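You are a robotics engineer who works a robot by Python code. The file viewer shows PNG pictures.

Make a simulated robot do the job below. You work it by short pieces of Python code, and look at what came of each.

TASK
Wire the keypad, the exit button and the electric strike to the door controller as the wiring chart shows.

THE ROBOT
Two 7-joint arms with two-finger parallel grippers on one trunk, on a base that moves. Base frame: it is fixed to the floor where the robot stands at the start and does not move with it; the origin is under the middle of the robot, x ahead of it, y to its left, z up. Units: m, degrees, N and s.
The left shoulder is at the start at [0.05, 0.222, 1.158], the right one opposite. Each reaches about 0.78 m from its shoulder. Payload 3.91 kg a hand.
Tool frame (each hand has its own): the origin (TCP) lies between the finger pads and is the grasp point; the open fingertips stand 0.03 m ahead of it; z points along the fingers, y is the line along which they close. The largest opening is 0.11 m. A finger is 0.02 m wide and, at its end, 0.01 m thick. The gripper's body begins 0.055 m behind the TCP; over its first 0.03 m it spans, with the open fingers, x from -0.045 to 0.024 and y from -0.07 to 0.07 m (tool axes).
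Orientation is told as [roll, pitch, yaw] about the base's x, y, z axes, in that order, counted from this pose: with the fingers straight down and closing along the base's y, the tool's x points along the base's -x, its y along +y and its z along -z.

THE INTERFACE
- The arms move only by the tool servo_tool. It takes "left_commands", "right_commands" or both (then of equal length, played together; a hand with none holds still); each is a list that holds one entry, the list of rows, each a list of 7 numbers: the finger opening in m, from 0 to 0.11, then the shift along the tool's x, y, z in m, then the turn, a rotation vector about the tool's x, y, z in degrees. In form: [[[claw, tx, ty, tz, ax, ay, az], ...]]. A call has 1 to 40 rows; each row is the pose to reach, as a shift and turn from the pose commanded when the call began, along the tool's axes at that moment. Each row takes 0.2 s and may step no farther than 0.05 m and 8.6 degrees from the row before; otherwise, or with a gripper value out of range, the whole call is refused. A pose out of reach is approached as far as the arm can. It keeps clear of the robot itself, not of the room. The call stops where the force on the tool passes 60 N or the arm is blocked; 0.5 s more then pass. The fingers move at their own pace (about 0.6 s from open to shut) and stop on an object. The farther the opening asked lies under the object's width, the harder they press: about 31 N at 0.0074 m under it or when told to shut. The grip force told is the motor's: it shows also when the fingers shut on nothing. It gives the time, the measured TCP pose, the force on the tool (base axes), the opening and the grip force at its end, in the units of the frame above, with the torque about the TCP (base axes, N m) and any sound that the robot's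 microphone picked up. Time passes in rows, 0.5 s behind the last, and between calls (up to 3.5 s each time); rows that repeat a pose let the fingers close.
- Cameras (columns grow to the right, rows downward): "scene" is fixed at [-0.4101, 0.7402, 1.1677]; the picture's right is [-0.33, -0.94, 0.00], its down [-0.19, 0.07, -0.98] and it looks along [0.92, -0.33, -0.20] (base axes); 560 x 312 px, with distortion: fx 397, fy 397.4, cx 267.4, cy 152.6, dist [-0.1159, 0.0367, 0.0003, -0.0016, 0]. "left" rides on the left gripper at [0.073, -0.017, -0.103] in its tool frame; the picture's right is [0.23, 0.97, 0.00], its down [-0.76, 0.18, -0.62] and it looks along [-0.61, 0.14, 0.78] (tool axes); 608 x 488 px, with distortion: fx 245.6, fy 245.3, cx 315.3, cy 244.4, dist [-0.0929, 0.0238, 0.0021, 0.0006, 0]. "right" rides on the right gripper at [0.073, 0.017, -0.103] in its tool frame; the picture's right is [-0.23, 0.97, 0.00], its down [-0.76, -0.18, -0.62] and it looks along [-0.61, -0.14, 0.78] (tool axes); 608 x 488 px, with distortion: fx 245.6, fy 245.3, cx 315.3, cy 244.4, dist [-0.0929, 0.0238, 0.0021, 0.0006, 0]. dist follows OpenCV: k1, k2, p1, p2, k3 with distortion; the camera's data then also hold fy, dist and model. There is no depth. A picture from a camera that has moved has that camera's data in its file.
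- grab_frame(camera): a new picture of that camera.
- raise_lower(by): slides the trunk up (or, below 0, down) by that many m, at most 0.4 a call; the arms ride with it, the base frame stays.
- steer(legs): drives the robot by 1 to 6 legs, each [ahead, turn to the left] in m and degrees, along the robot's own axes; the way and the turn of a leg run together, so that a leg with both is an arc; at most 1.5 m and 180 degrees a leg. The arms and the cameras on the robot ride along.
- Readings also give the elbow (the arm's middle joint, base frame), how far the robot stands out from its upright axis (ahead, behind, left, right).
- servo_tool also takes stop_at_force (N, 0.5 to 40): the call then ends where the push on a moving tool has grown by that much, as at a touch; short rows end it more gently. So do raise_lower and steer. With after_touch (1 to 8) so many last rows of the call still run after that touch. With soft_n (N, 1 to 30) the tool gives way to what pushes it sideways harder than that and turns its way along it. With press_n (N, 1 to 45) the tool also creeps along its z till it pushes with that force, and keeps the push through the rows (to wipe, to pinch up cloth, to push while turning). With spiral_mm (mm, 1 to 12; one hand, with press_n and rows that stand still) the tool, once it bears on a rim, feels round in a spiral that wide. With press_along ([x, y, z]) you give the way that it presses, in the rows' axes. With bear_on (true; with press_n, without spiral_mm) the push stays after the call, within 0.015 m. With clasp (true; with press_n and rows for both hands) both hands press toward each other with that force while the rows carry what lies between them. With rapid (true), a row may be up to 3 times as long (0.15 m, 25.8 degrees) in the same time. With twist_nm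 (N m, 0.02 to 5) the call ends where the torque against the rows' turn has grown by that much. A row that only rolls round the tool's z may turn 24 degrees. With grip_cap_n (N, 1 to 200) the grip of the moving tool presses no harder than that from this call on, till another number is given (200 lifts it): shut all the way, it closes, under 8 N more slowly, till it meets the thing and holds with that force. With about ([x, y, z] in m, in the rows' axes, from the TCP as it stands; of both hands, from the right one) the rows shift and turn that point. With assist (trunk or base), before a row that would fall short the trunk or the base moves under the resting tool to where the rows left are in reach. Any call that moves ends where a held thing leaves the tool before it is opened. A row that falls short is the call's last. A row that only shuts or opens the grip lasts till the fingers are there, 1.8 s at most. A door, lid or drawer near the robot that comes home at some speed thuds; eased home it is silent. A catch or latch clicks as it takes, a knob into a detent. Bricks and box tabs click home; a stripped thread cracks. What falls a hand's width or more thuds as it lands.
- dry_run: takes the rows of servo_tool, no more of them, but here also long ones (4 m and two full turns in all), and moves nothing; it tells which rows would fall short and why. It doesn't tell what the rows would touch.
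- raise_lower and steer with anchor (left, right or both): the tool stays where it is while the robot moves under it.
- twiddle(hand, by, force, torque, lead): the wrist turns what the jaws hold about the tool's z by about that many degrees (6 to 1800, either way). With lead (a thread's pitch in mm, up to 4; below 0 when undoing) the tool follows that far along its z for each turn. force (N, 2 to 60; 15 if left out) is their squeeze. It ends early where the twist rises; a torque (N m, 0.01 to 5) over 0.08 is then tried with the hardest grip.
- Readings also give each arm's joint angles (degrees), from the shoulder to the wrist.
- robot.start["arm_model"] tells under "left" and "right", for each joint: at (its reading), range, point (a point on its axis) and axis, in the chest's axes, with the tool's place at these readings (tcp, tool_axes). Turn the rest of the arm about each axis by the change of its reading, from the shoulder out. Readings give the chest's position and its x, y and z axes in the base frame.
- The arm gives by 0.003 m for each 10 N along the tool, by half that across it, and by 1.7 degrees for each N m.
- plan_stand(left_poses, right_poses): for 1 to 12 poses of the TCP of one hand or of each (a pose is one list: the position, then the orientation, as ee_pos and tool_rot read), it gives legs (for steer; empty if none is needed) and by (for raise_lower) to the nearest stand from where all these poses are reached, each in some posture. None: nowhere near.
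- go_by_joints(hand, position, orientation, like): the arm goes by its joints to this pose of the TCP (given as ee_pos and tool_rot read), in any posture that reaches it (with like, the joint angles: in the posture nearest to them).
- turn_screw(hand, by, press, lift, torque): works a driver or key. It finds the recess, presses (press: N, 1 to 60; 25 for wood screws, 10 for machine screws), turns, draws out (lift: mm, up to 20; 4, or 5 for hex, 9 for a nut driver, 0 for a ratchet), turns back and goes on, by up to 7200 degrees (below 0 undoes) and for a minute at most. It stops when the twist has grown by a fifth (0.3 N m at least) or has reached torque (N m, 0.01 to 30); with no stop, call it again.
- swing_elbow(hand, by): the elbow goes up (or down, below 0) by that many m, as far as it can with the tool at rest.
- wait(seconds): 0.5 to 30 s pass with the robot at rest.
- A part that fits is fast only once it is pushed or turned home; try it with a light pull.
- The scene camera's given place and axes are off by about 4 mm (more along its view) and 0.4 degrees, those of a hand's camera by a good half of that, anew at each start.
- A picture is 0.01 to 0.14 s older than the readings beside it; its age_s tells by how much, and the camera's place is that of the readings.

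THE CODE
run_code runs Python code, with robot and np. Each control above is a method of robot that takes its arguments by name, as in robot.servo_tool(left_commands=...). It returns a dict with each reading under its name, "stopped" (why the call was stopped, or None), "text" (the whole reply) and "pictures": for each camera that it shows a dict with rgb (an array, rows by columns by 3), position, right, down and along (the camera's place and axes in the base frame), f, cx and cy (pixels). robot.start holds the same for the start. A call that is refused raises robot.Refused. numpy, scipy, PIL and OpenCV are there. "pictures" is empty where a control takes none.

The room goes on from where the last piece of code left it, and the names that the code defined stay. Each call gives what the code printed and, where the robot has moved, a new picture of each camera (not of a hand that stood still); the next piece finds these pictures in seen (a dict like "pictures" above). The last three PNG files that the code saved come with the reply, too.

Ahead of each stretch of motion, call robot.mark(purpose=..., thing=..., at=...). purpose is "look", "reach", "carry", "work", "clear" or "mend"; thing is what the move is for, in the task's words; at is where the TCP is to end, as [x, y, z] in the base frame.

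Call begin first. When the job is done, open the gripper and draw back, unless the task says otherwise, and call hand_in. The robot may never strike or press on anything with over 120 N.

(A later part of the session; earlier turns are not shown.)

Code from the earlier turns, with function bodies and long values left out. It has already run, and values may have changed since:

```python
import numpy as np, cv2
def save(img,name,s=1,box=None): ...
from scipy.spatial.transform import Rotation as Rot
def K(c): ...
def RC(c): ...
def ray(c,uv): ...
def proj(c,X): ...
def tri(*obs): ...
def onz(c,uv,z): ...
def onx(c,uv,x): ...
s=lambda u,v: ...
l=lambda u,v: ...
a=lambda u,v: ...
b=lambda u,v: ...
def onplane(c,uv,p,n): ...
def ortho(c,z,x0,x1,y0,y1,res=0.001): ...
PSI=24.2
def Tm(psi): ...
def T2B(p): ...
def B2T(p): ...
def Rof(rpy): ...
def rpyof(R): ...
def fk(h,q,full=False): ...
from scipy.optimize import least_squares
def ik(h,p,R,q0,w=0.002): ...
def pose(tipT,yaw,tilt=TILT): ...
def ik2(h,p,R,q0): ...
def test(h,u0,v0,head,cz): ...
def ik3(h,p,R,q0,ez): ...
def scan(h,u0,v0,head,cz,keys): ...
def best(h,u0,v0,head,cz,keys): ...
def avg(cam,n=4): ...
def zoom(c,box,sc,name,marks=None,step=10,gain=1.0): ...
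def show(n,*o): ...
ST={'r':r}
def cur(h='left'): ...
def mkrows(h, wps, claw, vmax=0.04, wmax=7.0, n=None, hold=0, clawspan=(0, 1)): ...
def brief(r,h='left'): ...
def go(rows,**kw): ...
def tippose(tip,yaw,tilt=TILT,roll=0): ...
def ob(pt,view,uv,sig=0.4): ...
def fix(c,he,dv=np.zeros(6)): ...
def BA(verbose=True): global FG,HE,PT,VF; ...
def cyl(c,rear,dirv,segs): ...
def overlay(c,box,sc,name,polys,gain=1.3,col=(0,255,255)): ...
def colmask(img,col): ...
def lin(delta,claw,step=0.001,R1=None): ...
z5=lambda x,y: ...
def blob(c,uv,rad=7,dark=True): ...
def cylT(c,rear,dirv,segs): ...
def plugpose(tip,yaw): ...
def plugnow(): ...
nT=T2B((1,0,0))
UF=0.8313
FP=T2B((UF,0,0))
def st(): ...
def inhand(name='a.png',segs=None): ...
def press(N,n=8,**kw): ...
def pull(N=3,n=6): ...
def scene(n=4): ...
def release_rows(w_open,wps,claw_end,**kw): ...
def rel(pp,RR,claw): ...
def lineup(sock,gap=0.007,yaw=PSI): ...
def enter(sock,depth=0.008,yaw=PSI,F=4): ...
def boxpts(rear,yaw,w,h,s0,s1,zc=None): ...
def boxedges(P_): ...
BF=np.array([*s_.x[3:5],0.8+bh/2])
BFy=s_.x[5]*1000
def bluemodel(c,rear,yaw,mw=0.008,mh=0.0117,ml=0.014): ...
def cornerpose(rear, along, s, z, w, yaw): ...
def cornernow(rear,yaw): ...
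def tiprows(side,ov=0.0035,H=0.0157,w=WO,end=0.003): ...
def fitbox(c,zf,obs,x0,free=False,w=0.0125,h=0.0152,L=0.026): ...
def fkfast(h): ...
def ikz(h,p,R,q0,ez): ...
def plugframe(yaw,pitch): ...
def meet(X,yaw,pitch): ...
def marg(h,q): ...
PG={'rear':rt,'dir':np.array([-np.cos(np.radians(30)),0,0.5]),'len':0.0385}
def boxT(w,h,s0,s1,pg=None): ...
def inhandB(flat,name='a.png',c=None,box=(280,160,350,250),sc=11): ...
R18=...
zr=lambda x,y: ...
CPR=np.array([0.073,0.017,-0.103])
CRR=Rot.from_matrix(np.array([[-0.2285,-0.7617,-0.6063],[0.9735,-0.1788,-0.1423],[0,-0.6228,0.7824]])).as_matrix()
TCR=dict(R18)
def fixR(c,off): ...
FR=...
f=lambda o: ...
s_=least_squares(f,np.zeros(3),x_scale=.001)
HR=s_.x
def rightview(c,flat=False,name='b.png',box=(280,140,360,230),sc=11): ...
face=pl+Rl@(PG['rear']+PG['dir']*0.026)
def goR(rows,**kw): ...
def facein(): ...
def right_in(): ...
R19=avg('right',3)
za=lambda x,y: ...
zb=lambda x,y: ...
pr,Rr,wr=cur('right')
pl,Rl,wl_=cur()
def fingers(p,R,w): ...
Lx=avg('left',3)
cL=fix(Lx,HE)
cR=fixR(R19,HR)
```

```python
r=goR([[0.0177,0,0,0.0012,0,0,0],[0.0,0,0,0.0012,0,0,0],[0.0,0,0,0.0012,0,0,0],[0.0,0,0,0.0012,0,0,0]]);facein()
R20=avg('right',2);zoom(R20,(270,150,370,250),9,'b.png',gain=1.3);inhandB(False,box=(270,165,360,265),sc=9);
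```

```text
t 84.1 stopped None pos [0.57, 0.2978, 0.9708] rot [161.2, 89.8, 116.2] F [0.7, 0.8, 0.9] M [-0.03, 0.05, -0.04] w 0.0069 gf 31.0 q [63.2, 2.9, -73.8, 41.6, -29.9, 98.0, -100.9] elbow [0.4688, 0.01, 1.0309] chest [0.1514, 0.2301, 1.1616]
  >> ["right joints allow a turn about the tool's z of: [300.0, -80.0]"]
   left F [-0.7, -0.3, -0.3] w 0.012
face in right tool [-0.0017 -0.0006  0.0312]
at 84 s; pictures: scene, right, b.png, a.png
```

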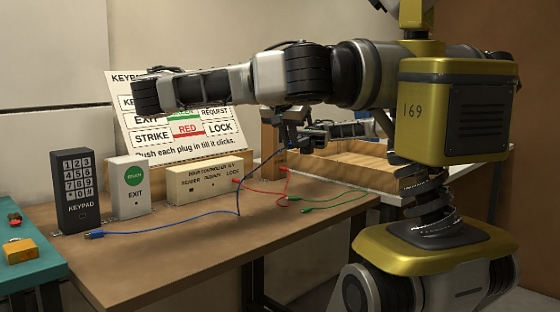

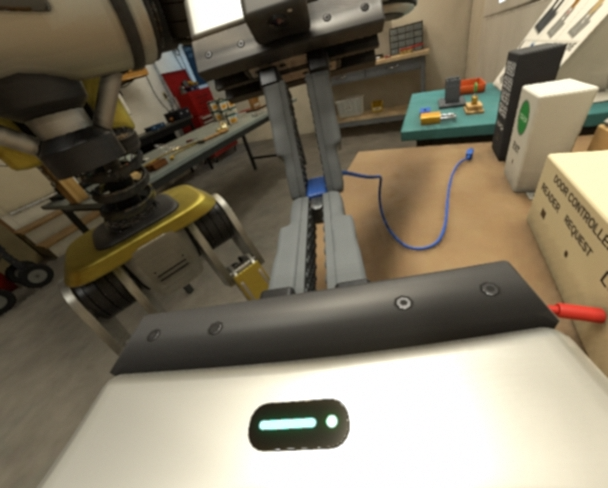

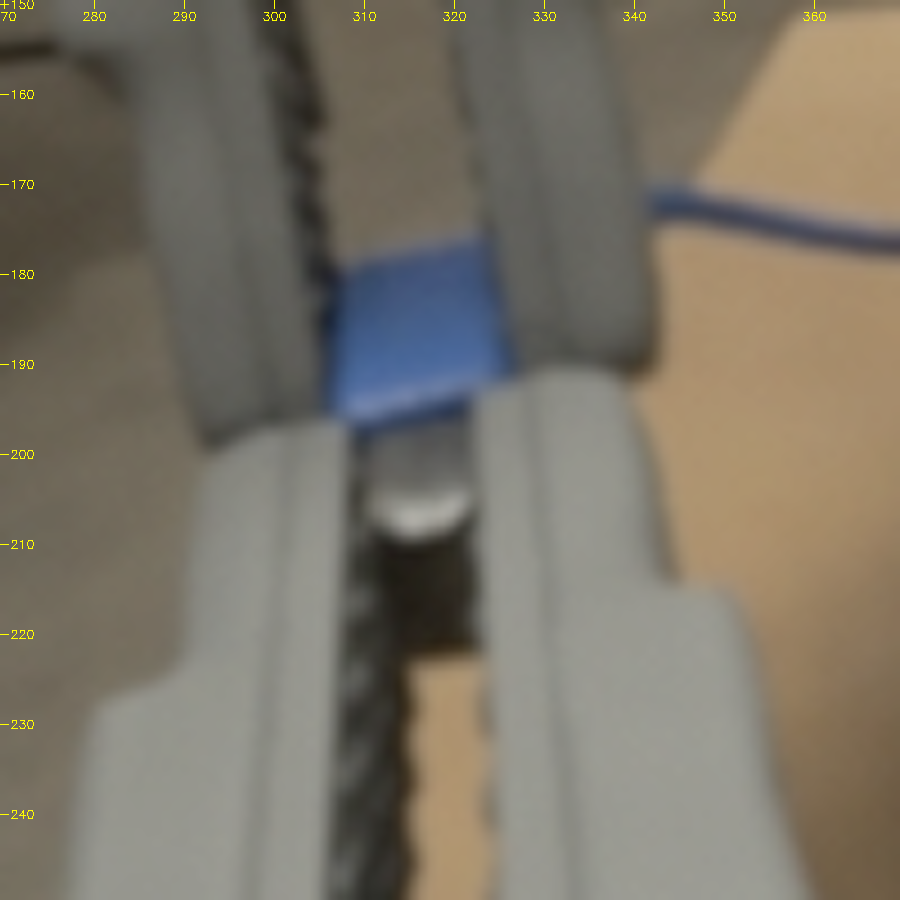

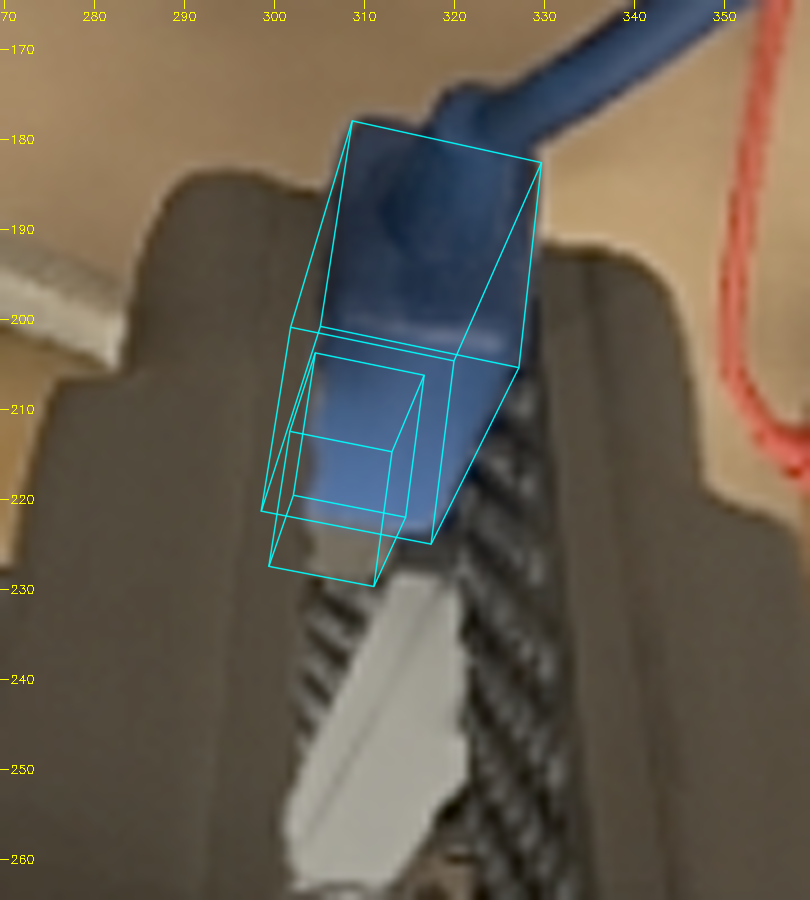

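```python
def quarter():
    robot.mark(purpose='work',thing='blue lead, quarter turn of the plug (right hand)',at=cur('right')[0].tolist())
    r=go([[0.03,0,0,0,0,0,0]])
    r=goR([[0.0,0,0,0,0,0,float(a_)] for a_ in (8,24,45,66,82,90)]);facein()
quarter()
L21,tc,z21=inhandB(True,box=(270,160,370,260),sc=10);zoom(L21,(270,160,370,260),10,'c.png',gain=1.6);R21=avg('right',2);zoom(R21,(260,130,380,250),8,'b.png',gain=1.3);
```

```text
t 84.7 stopped None pos [0.5271, 0.3401, 0.9954] rot [0.1, -30.2, -45.3] F [0.5, -0.8, 0.2] M [0.0, -0.01, 0.0] w 0.0296 gf 0.0 q [75.5, 55.7, -74.7, 135.5, -110.5, 72.9, -144.9] elbow [0.3873, 0.6837, 1.1238] chest [0.1514, 0.2301, 1.1616]
  >> ["left joints allow a turn about the tool's z of: [30.0, -340.0]"]
t 86.3 stopped None pos [0.5701, 0.2975, 0.9704] rot [-89.9, -0.1, -135.0] F [0.0, 0.2, -0.4] M [0.02, -0.04, -0.01] w 0.0069 gf 31.2 q [69.0, 3.9, -89.4, 41.8, -15.4, 95.6, -16.0] elbow [0.4785, 0.0019, 1.0517] chest [0.1528, 0.2304, 1.1611]
  >> ["right joints allow a turn about the tool's z of: [210.0, -170.0]"]
   left F [0.3, -0.5, -0.4] w 0.0296
face in right tool [-0.0004  0.0012  0.0315]
at 88 s; pictures: scene, right, left, a.png, c.png, b.png
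```

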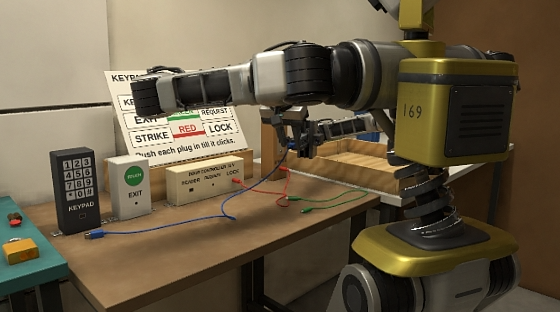

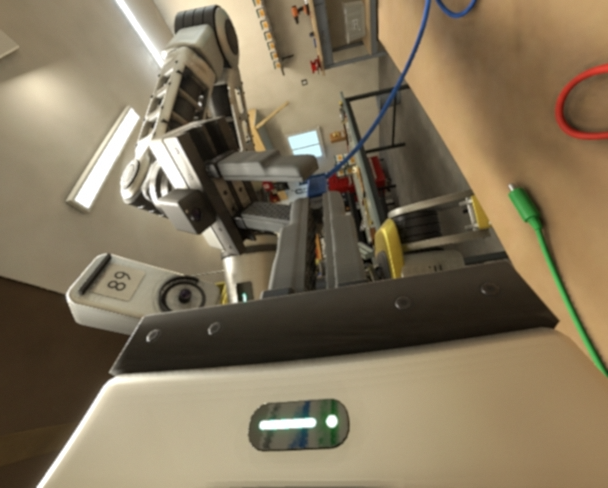

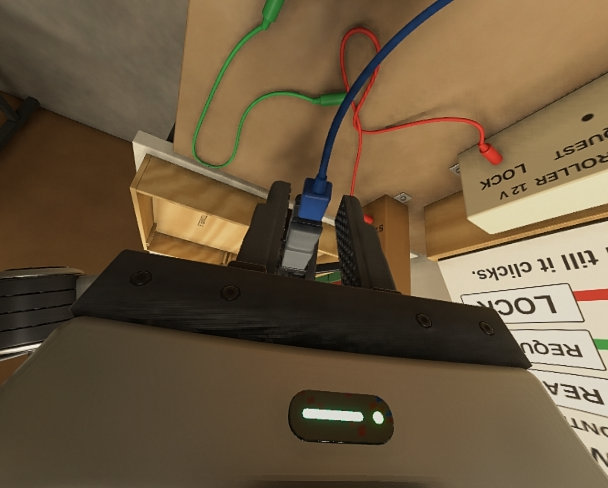

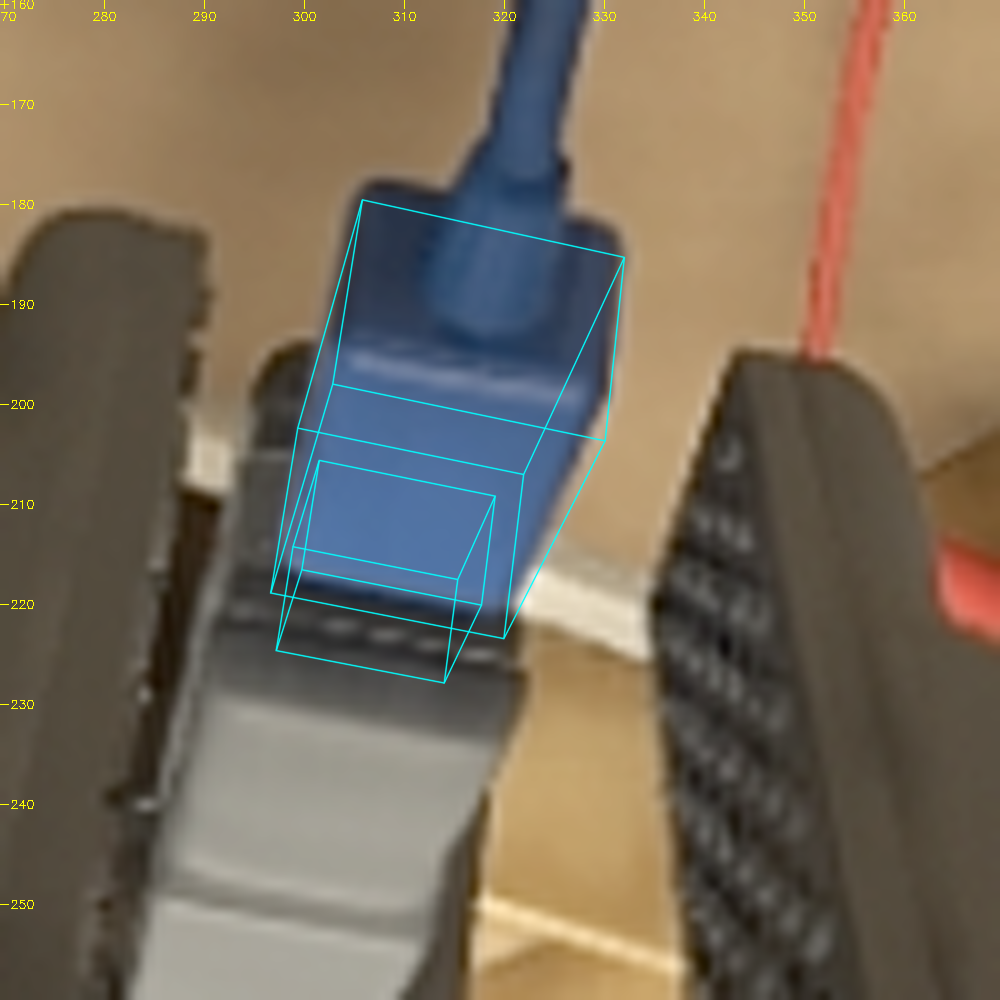

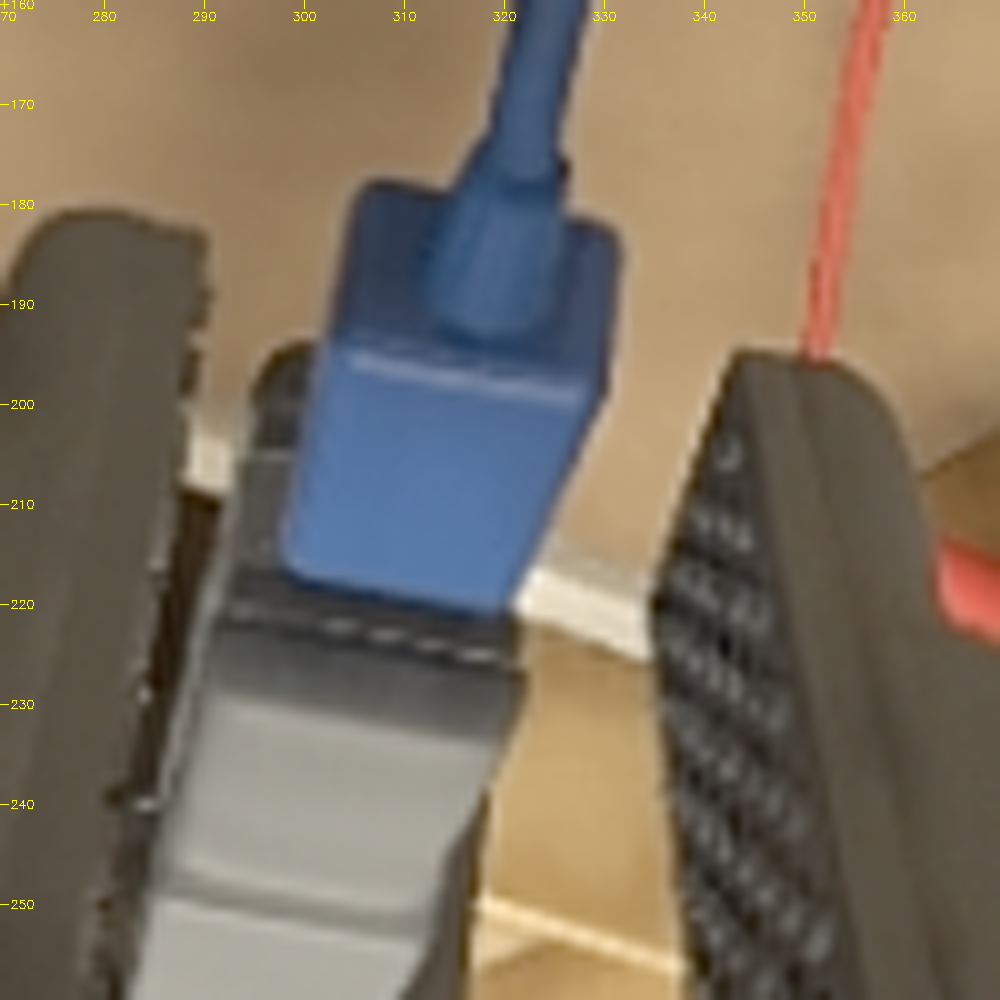

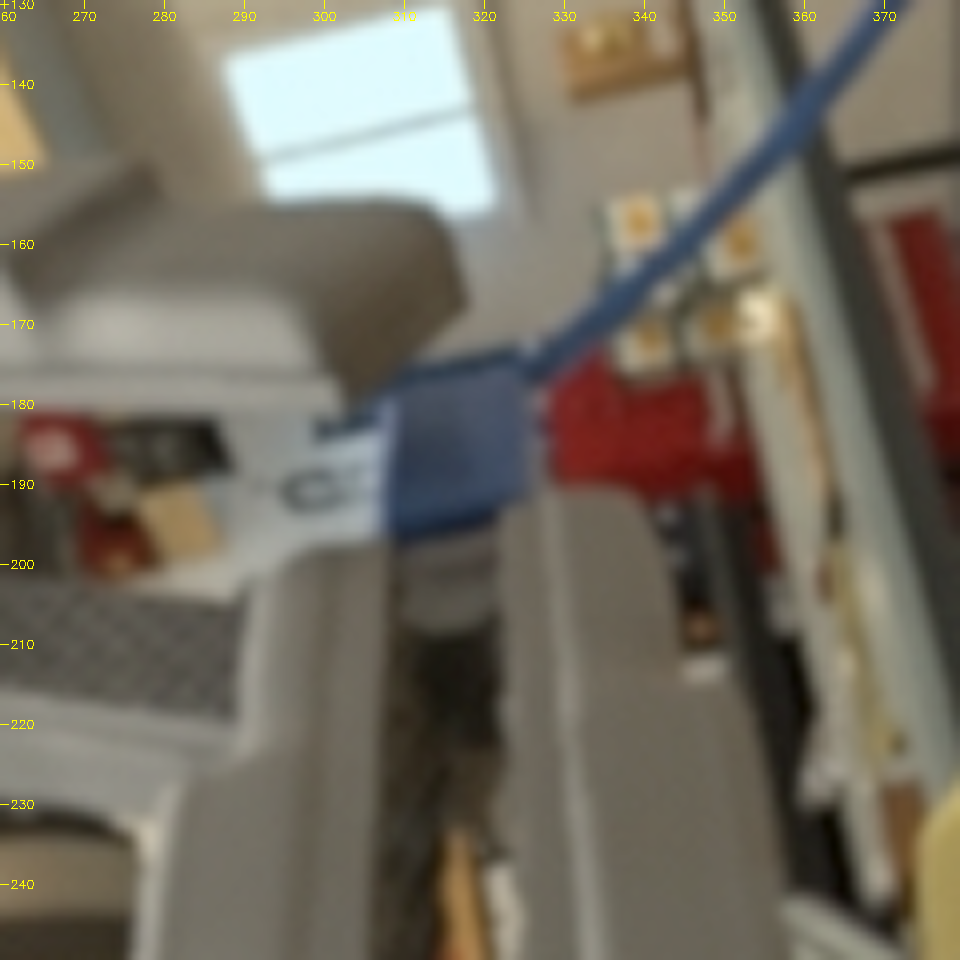

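```python
def regrip():
    p,R,_=cur();robot.mark(purpose='reach',thing='blue lead, turned plug (left hand grips it again)',at=(p-[0,0,0.004]).tolist())
    r=go([rel(p-[0,0,0.0025],R,0.021),rel(p-[0,0,0.004],R,0.021)]+[rel(p-[0,0,0.004],R,0.0)]*3);print('right F',r['right_contact_force'])
    return p,R
pb,Rb0=regrip()
Wrear=pb+Rb0@PG['rear']-[0,0,0.0017];p,R,_=cur();pr,Rr,_=cur('right')
PGup=dict(PG);rt=R.T@(Wrear-p);rt[1]=0;dd=R.T@(-Rr[:,2]);print(rt,dd);dd[1]=0;dd/=np.linalg.norm(dd)
PG={'rear':rt,'dir':dd,'len':0.038}
L22,tc,z22=inhandB(True,box=(280,170,350,250),sc=12)
```

```text
t 89.0 stopped None pos [0.5273, 0.3412, 0.9921] rot [0.0, -30.2, -45.2] F [0.4, 0.0, -0.4] M [0.01, 0.0, 0.09] w 0.0153 gf 31.4 q [75.1, 55.7, -74.9, 135.4, -111.0, 72.7, -144.7] elbow [0.3872, 0.6839, 1.1188] chest [0.1528, 0.2304, 1.1611]
  >> ["left joints allow a turn about the tool's z of: [30.0, -340.0]"]
right F [0.3, 0.3, 0.1]
[0.0093 0.     0.0232] [-0.866 -0.     0.5  ]
at 89 s; pictures: scene, left, a.png
```

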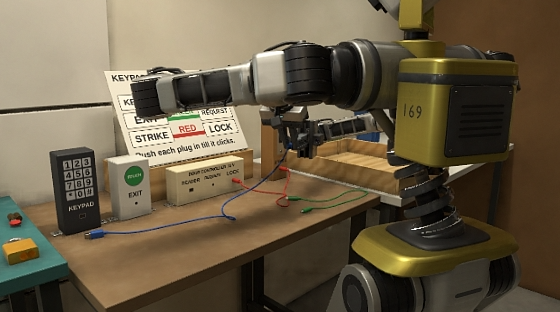

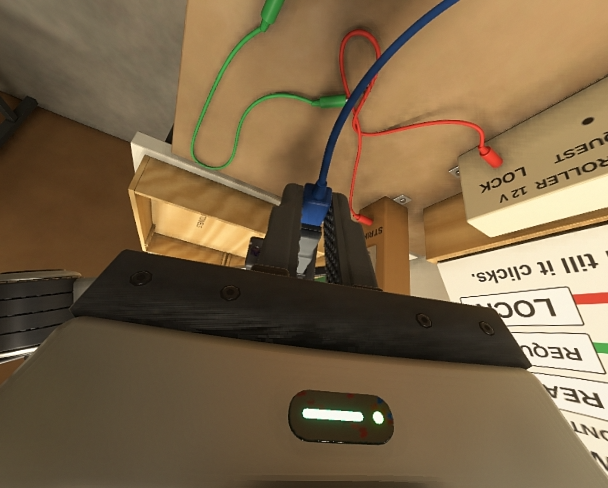

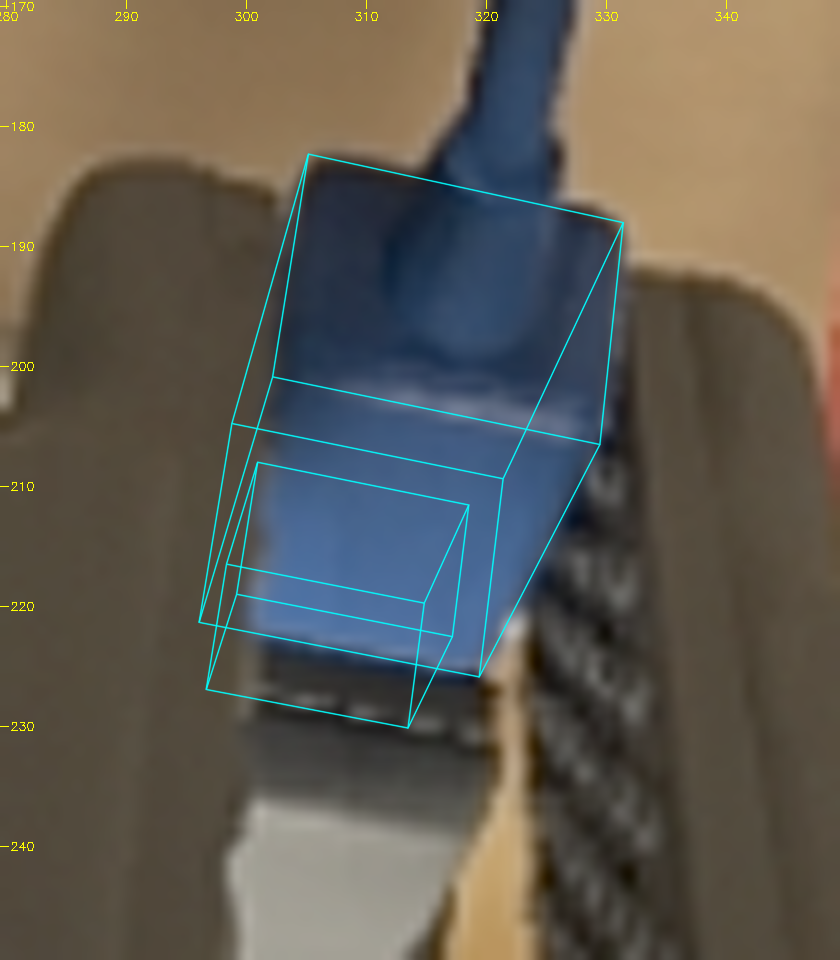

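```python
PG['rear']=PG['rear']+0.0007*np.array([-0.5,0,-0.866])
READER=np.array([UF,0.2657,0.8404])
def leave_rows(wl,back_roll=True):
    rowsL=[[0.0,0,0,0,0,0,0]]*2+mkrows('left',wl,0.0,vmax=0.03,wmax=7.5)
    n=len(rowsL);zz=np.interp(np.arange(n),[0,1,2,4,n],[-0.012,-0.025,-0.033,-0.036,-0.036]);aa=np.interp(np.arange(n),[0,2,n-1],[0,0,-90])
    return rowsL,[[0.03,0,0,float(z_),0,0,float(a_)] for z_,a_ in zip(zz,aa)]
wl=[tippose(T2B((0.69,0.15,0.94)),-17),plugpose(T2B(READER+[-0.035,-0.01,0.022]),18),plugpose(T2B(READER+[-0.009,0,0]),PSI)]
rowsL,rowsR=leave_rows(wl)
d=robot.dry_run(left_commands=[rowsL],right_commands=[rowsR])['text'];print(len(rowsL),d)
if 'every row' in d:
    robot.mark(purpose='carry',thing='blue lead, first plug to READER',at=wl[-1][0].tolist())
    goR([[0.022,0,0,0,0,0,0]])
    r=go(rowsL,right_commands=[rowsR]);brief(r,'right');st()
    L23,tc,z23=inhandB(True,box=(280,170,350,250),sc=12);c23=fix(L23,HE)
    e=blob(L23,proj(c23,PT['req'])[0],10);print(e,B2T(onplane(c23,e[0],FP,nT)))
    e=blob(L23,proj(c23,PT['exit'])[0],9);print(e,B2T(onplane(c23,e[0],FP,nT)))
    def sockrect(S): return np.array([T2B(S+[0,a_*0.0066,b_*0.0047]) for a_,b_ in [(-1,-1),(1,-1),(1,1),(-1,1),(-1,-1)]])
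    overlay(c23,(280,170,350,250),12,'b.png',[proj(c23,sockrect(READER))],gain=1.5)
```

```text
15 every row is in reach
t 89.6 stopped None pos [0.5695, 0.2977, 0.9704] rot [-89.8, 0.1, -135.2] F [-1.5, -1.2, -0.4] M [0.01, -0.01, 0.03] w 0.0218 gf 0.0 q [69.0, 4.1, -89.3, 42.2, -15.5, 95.3, -16.1] elbow [0.4759, 0.0001, 1.0538] chest [0.1528, 0.2304, 1.1611]
  >> ["right joints allow a turn about the tool's z of: [210.0, -170.0]"]
   left F [0.2, -0.2, -1.0] w 0.0153
t 93.0 stopped None pos [0.6028, 0.5634, 0.8646] rot [0.1, -30.0, 24.0] F [0.2, 0.2, -0.2] M [-0.01, 0.0, 0.02] w 0.0153 gf 30.6 q [59.3, 68.8, -80.9, 115.4, -138.9, 70.2, -98.8] elbow [0.316, 0.7208, 1.0994] chest [0.1528, 0.2305, 1.1613]
  >> ["left joints allow a turn about the tool's z of: [80.0, -310.0]", "right joints allow a turn about the tool's z of: [290.0, -70.0]"]
t 93.0 stopped None pos [0.5942, 0.2726, 0.9695] rot [106.0, 89.7, 61.0] F [0.7, -0.7, 0.4] M [0.01, 0.04, -0.01] w 0.0299 gf 0.2 q [66.5, -0.1, -75.8, 28.3, -27.8, 106.6, -105.0] elbow [0.4739, 0.0234, 1.0461] chest [0.1528, 0.2305, 1.1613]
  >> ["left joints allow a turn about the tool's z of: [80.0, -310.0]", "right joints allow a turn about the tool's z of: [290.0, -70.0]"]
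plug tip T [0.8223 0.2667 0.8406] yaw 24.0 pitch 0.0
(array([199.1753, 207.957 ]), np.float64(64.78685531720674)) [0.8313 0.1904 0.8404]
(array([490.9257, 263.6171]), np.float64(35.25234025234025)) [0.8313 0.4313 0.8399]
at 93 s; pictures: scene, right, left, a.png, b.png
```

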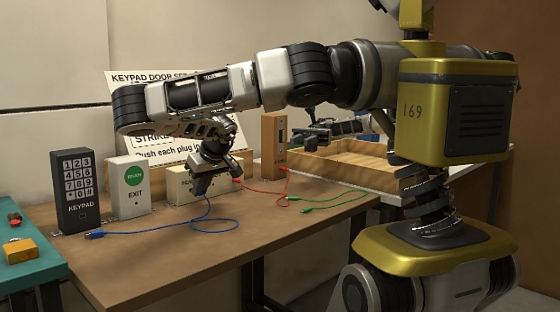

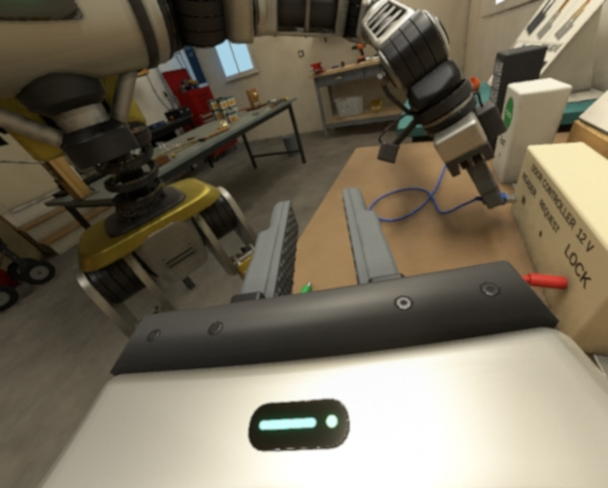

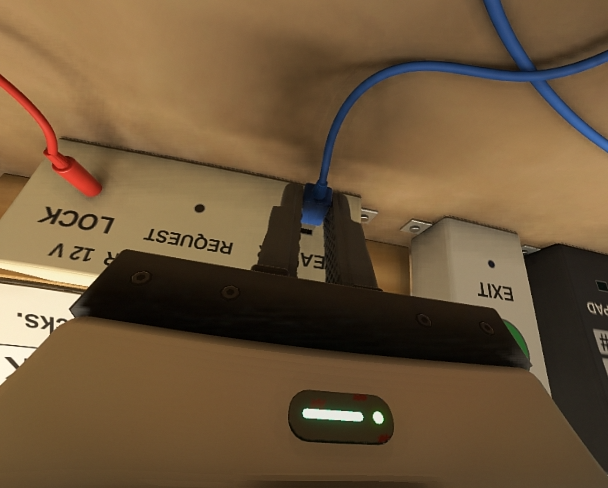

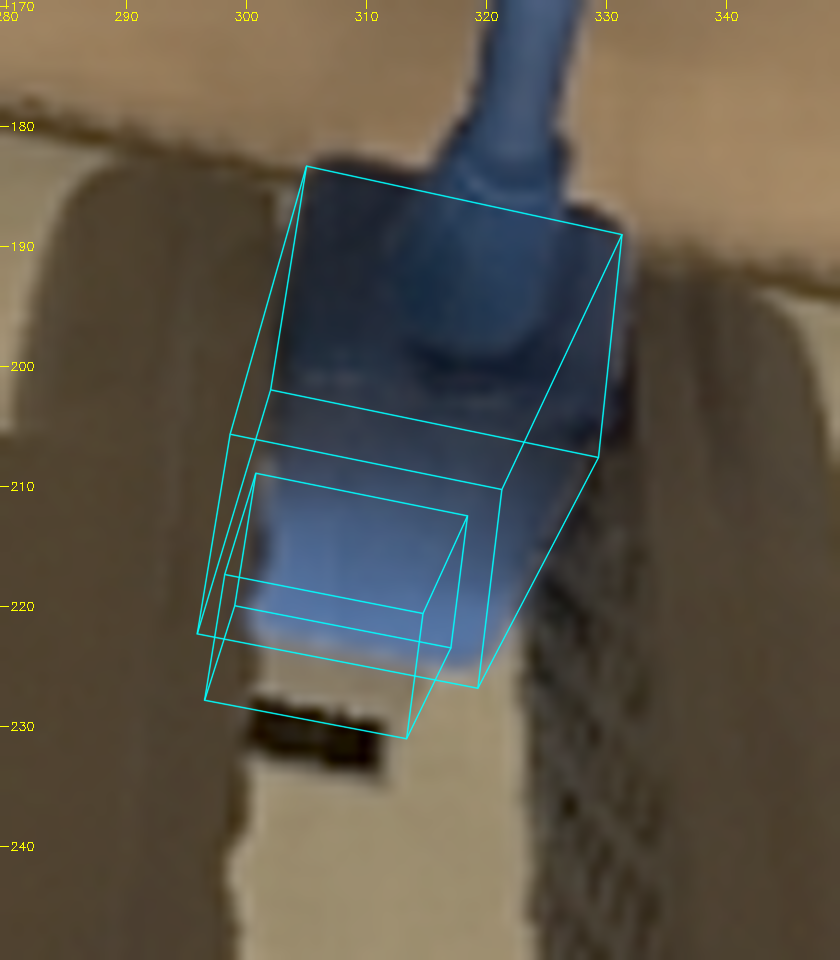

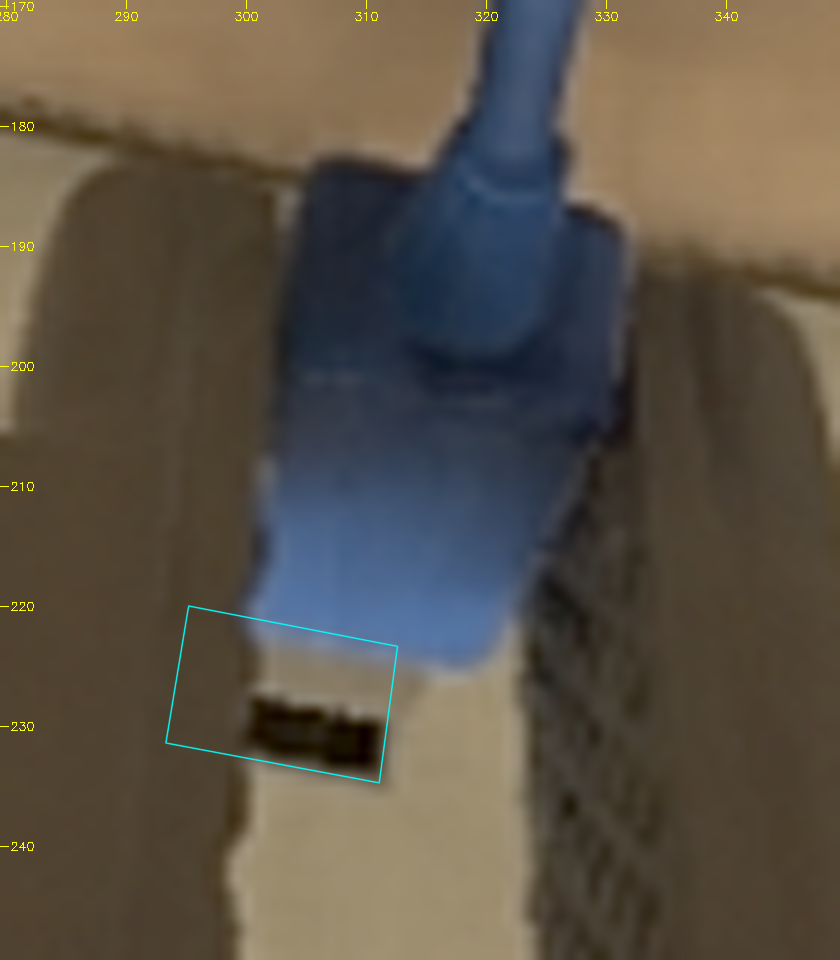

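```python
robot.mark(purpose='work',thing='blue lead, push plug into READER',at=plugpose(T2B(READER+[0.012,0,0]),PSI)[0].tolist())
t=enter(np.array([UF,0.2657,0.8412]),depth=0.010)
Lx,tc,_=inhandB(True,box=(280,170,350,250),sc=10);cx=fix(Lx,HE);overlay(cx,(280,170,350,250),10,'b.png',[proj(cx,sockrect(READER))],gain=1.5);zoom(avg('right',3),(460,160,560,240),10,'c.png');
```

```text
t 96.0 stopped stopped in row 12 (left hand): the force on the tool changed by as much as was asked; the commanded pose now lies on the row's line, as far along as the tool got pos [0.6142, 0.5674, 0.8646] rot [-0.1, -29.3, 24.4] F [-0.9, 1.1, 0.2] M [-0.04, 0.11, 0.03] w 0.0153 gf 30.6 q [59.7, 67.7, -80.3, 112.6, -137.4, 69.5, -100.5] elbow [0.3214, 0.7205, 1.0982] chest [0.1529, 0.2306, 1.1613]
  >> ["left joints allow a turn about the tool's z of: [80.0, -310.0]", "stopped in row 12 (left hand): the force on the tool changed by as much as was asked; the commanded pose now lies on the row's line, as far along as the tool got"]
plug tip T [0.8341 0.2658 0.8401] yaw 24.3 pitch -0.7
F_T [-0.37    1.3723  0.2   ] depth 0.002787814220621687
at 96 s; pictures: scene, right, left, a.png, b.png, c.png
```

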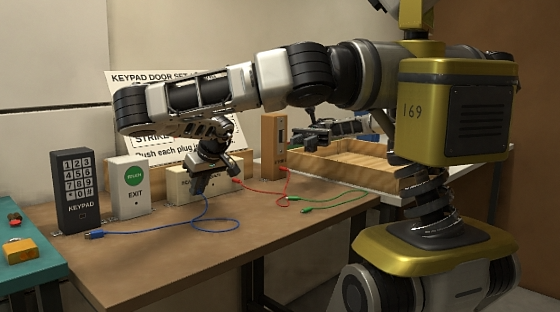

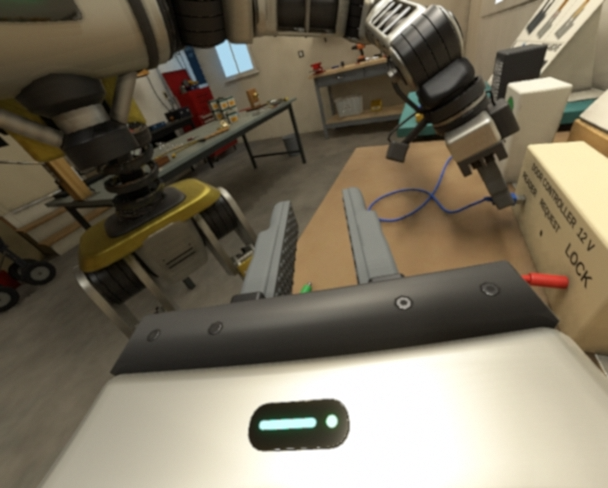

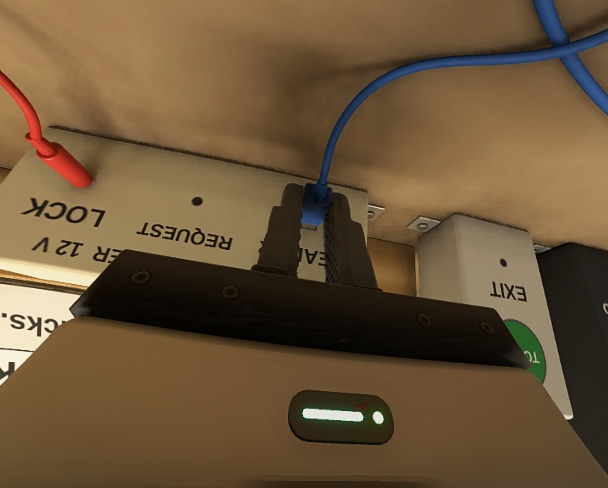

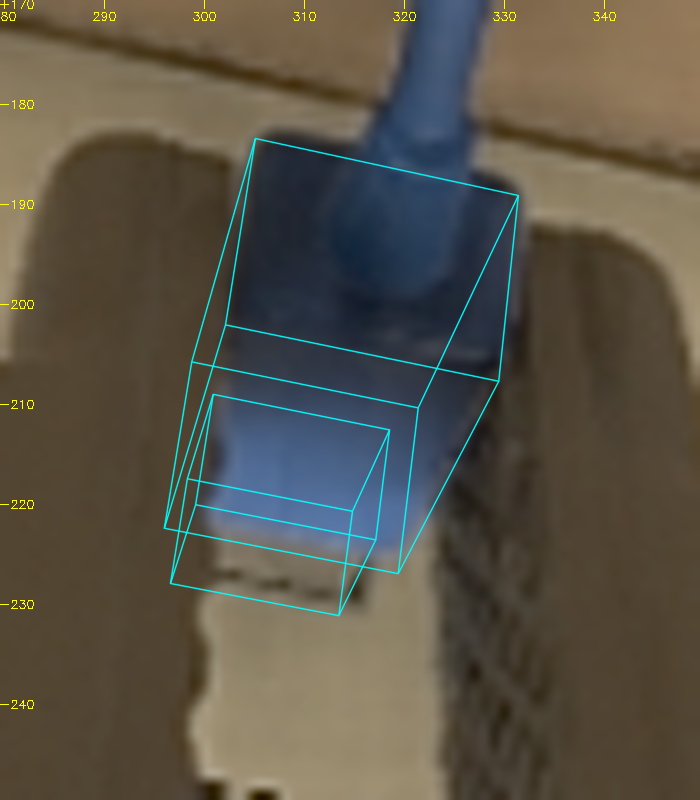

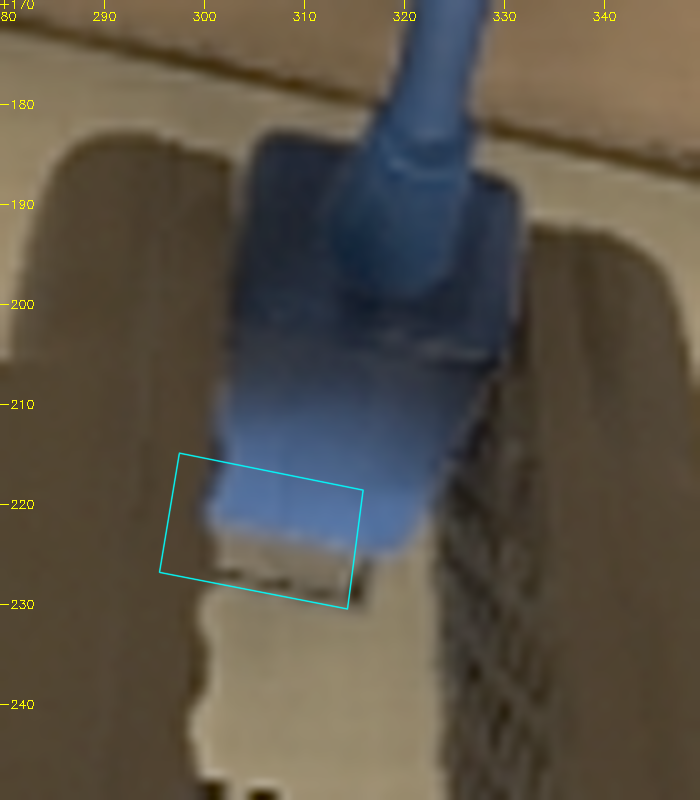

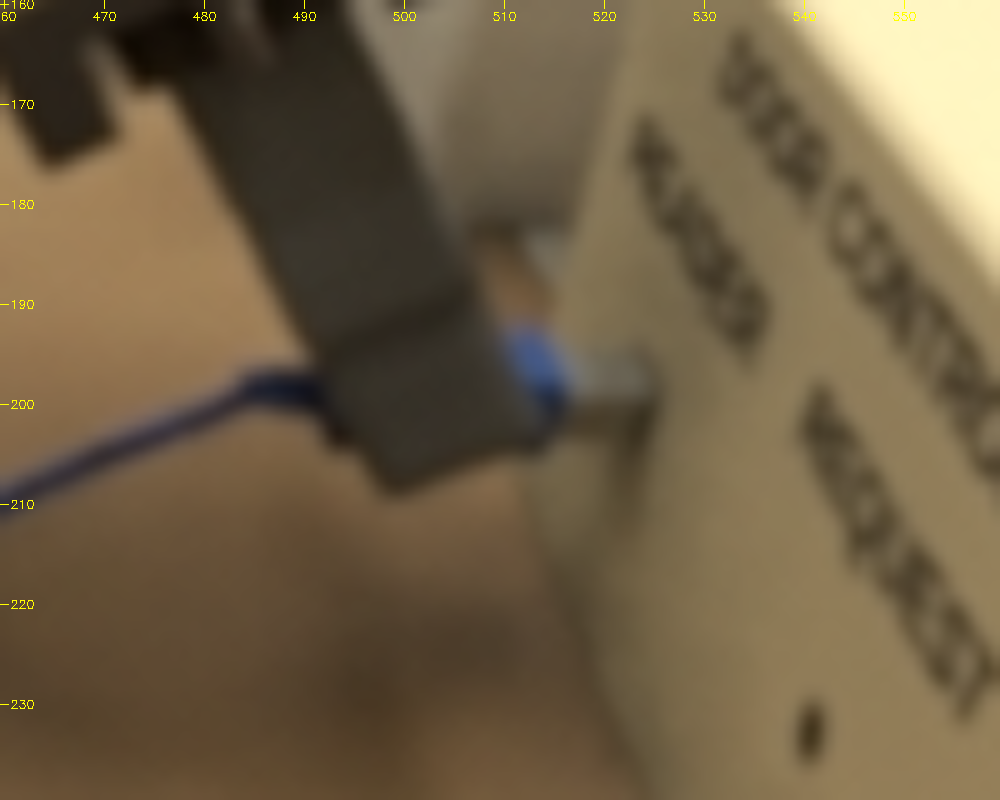

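```python
r=press(15)
if 'snap' in r['text'] or 'click' in r['text']:
    robot.mark(purpose='work',thing='blue lead, light pull on the plug in READER',at=cur()[0].tolist())
    r=pull()
Lx,tc,_=inhandB(True,box=(280,170,350,250),sc=10);zoom(avg('right',3),(460,160,560,240),10,'c.png')
S7=scene(6);overlay(S7,(70,210,150,260),14,'b.png',bluemodel(S7,BF,BFy));
```

```text
t 98.0 stopped None pos [0.623, 0.5719, 0.8649] rot [0.1, -29.4, 24.4] F [-10.0, -2.3, -0.6] M [-0.09, 0.29, 0.06] w 0.0153 gf 30.8 q [60.2, 66.6, -80.0, 109.9, -136.3, 69.2, -102.3] elbow [0.3245, 0.7166, 1.0973] chest [0.1505, 0.23, 1.162]
  >> ["left joints allow a turn about the tool's z of: [70.0, -310.0]", 'heard: snap']
plug tip T [0.844  0.2665 0.8405] yaw 24.5 pitch -0.6
F_T [-10.064    2.0014  -0.6   ]
t 99.4 stopped None pos [0.6227, 0.5719, 0.8644] rot [-0.1, -30.1, 24.4] F [3.9, 2.6, 0.4] M [-0.02, 0.07, 0.02] w 0.0153 gf 30.3 q [59.8, 67.0, -80.0, 110.7, -137.7, 68.9, -101.3] elbow [0.3237, 0.7168, 1.0974] chest [0.1528, 0.2313, 1.1615]
  >> ["left joints allow a turn about the tool's z of: [70.0, -310.0]"]
plug tip T [0.844  0.2665 0.8405] yaw 24.3 pitch 0.1
F_T [4.6231 0.7728 0.4   ]
at 99 s; pictures: scene, right, left, a.png, c.png, b.png
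```

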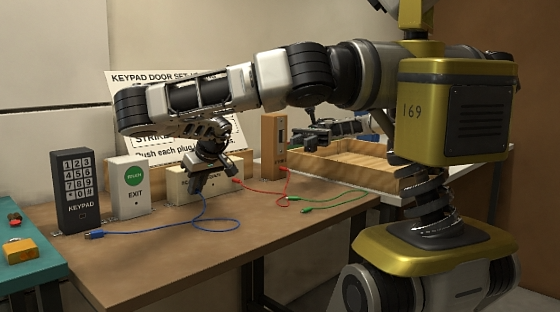

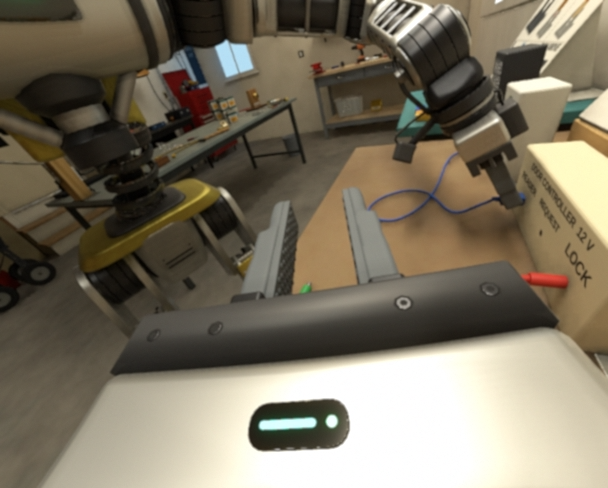

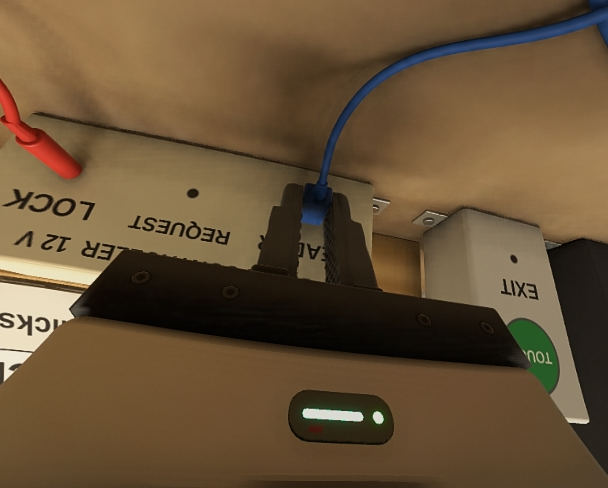

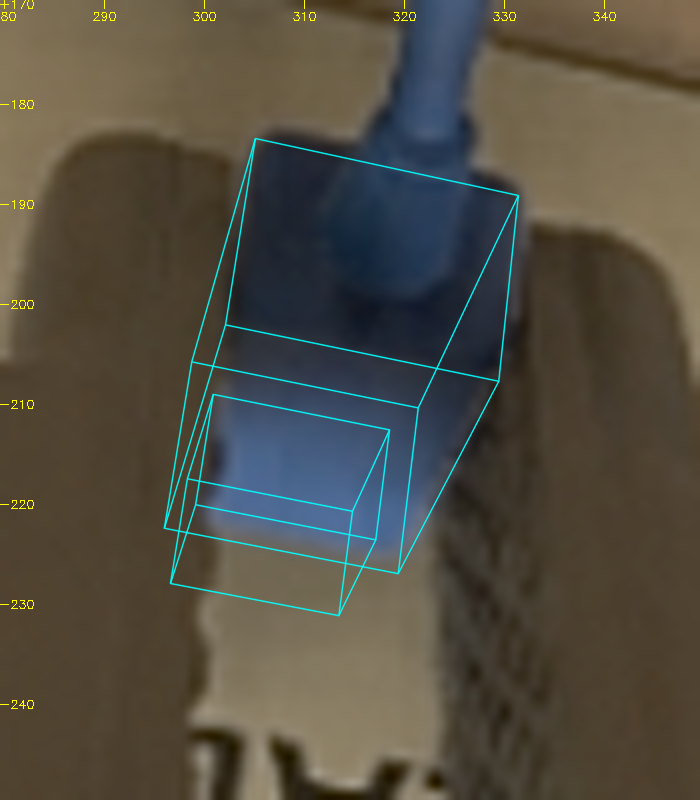

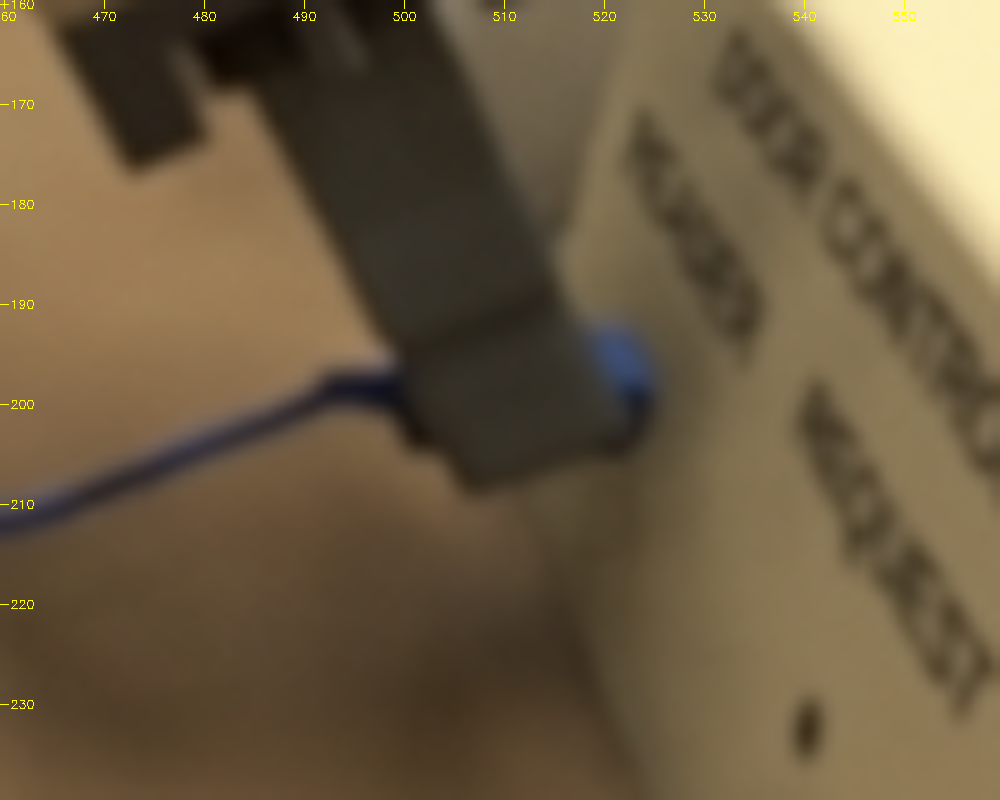

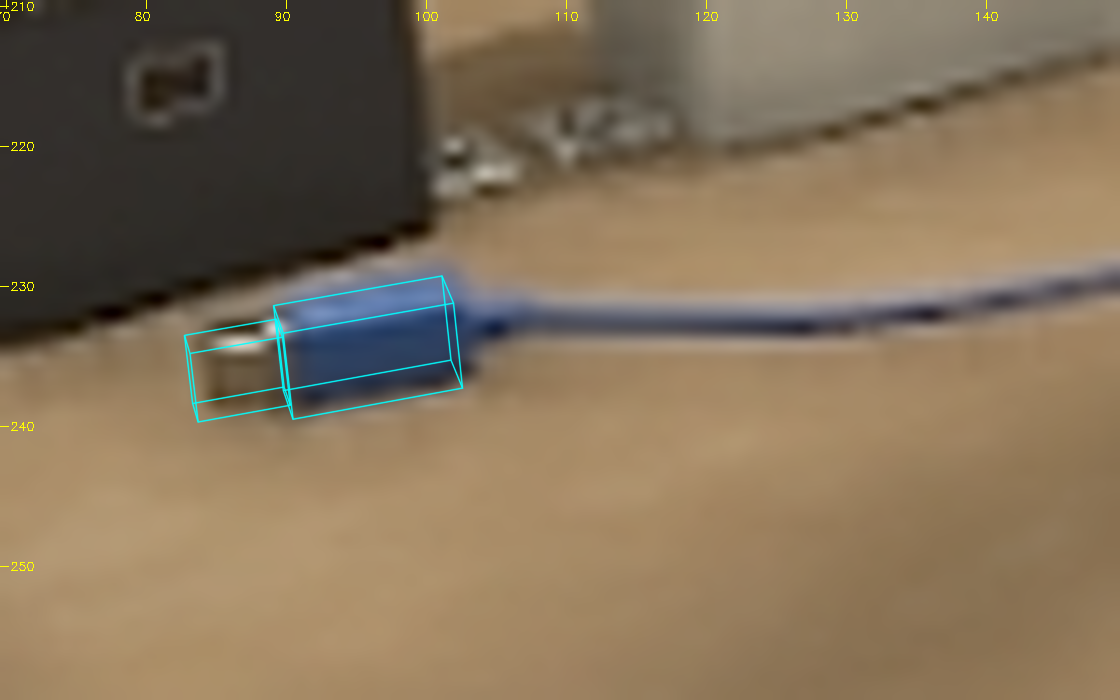

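```python
p,R,_=cur()
up=(p+np.array([0,0,0.04])-nT*0.025,R)
yaw=100.0;dv=Tm(yaw)[:,0];side=Tm(yaw)[:,1];BF=np.array([0.4859,0.8146,0.808])
ROLL=-12
hov=tippose(BF+dv*0.013+side*0.008+[0,0,0.038],yaw,roll=ROLL)
w2=tippose(T2B((0.745,0.42,0.89)),62,roll=-7)
rows=release_rows(0.03,[up,w2,hov],0.023,vmax=0.035)
def clear(rows):
    p,R,_=cur();out=[]
    for w in rows:
        pp=p+R@w[1:4];RR=R@Rot.from_rotvec(w[4:7],degrees=True).as_matrix()
        pts=np.array([B2T(pp+RR@[x,y,z]) for x in (-0.024,0.024) for y in (-0.062,0.062) for z in (-0.055,-0.11)]+[B2T(pp+RR@[-0.045,y,-0.08]) for y in (-0.03,0.03)])
        out.append(round(UF-pts[:,0].max(),3))
    return out
print(clear(rows))
d=robot.dry_run(left_commands=[rows])['text'];print(len(rows),d)
if 'every row' in d and min(clear(rows))>0.012:
    robot.mark(purpose='reach',thing='blue lead, second plug (after letting go of the first)',at=hov[0].tolist())
    r=go(rows);L24=avg('left',3);c24=fix(L24,HE)
    z24=overlay(c24,(270,110,370,210),10,'a.png',bluemodel(c24,BF,100.6,ml=0.012))
    zoom(avg('right',3),(420,100,560,240),7,'c.png')
```

```text
[np.float64(0.03), np.float64(0.036), np.float64(0.048), np.float64(0.062), np.float64(0.073), np.float64(0.081), np.float64(0.082), np.float64(0.08), np.float64(0.076), np.float64(0.07), np.float64(0.063), np.float64(0.056), np.float64(0.049), np.float64(0.04), np.float64(0.032), np.float64(0.025), np.float64(0.023)]
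17 every row is in reach
t 104.0 stopped None pos [0.473, 0.8075, 0.8722] rot [-13.8, -29.5, 106.7] F [0.2, -0.3, 0.6] M [-0.01, 0.03, -0.01] w 0.0234 gf 0.1 q [52.0, 95.1, -80.1, 107.0, -130.2, 69.2, -48.2] elbow [0.2028, 0.7525, 1.1676] chest [0.1521, 0.2304, 1.1615]
  >> ["left joints allow a turn about the tool's z of: [120.0, -220.0]"]
at 104 s; pictures: scene, right, left, a.png, c.png
```

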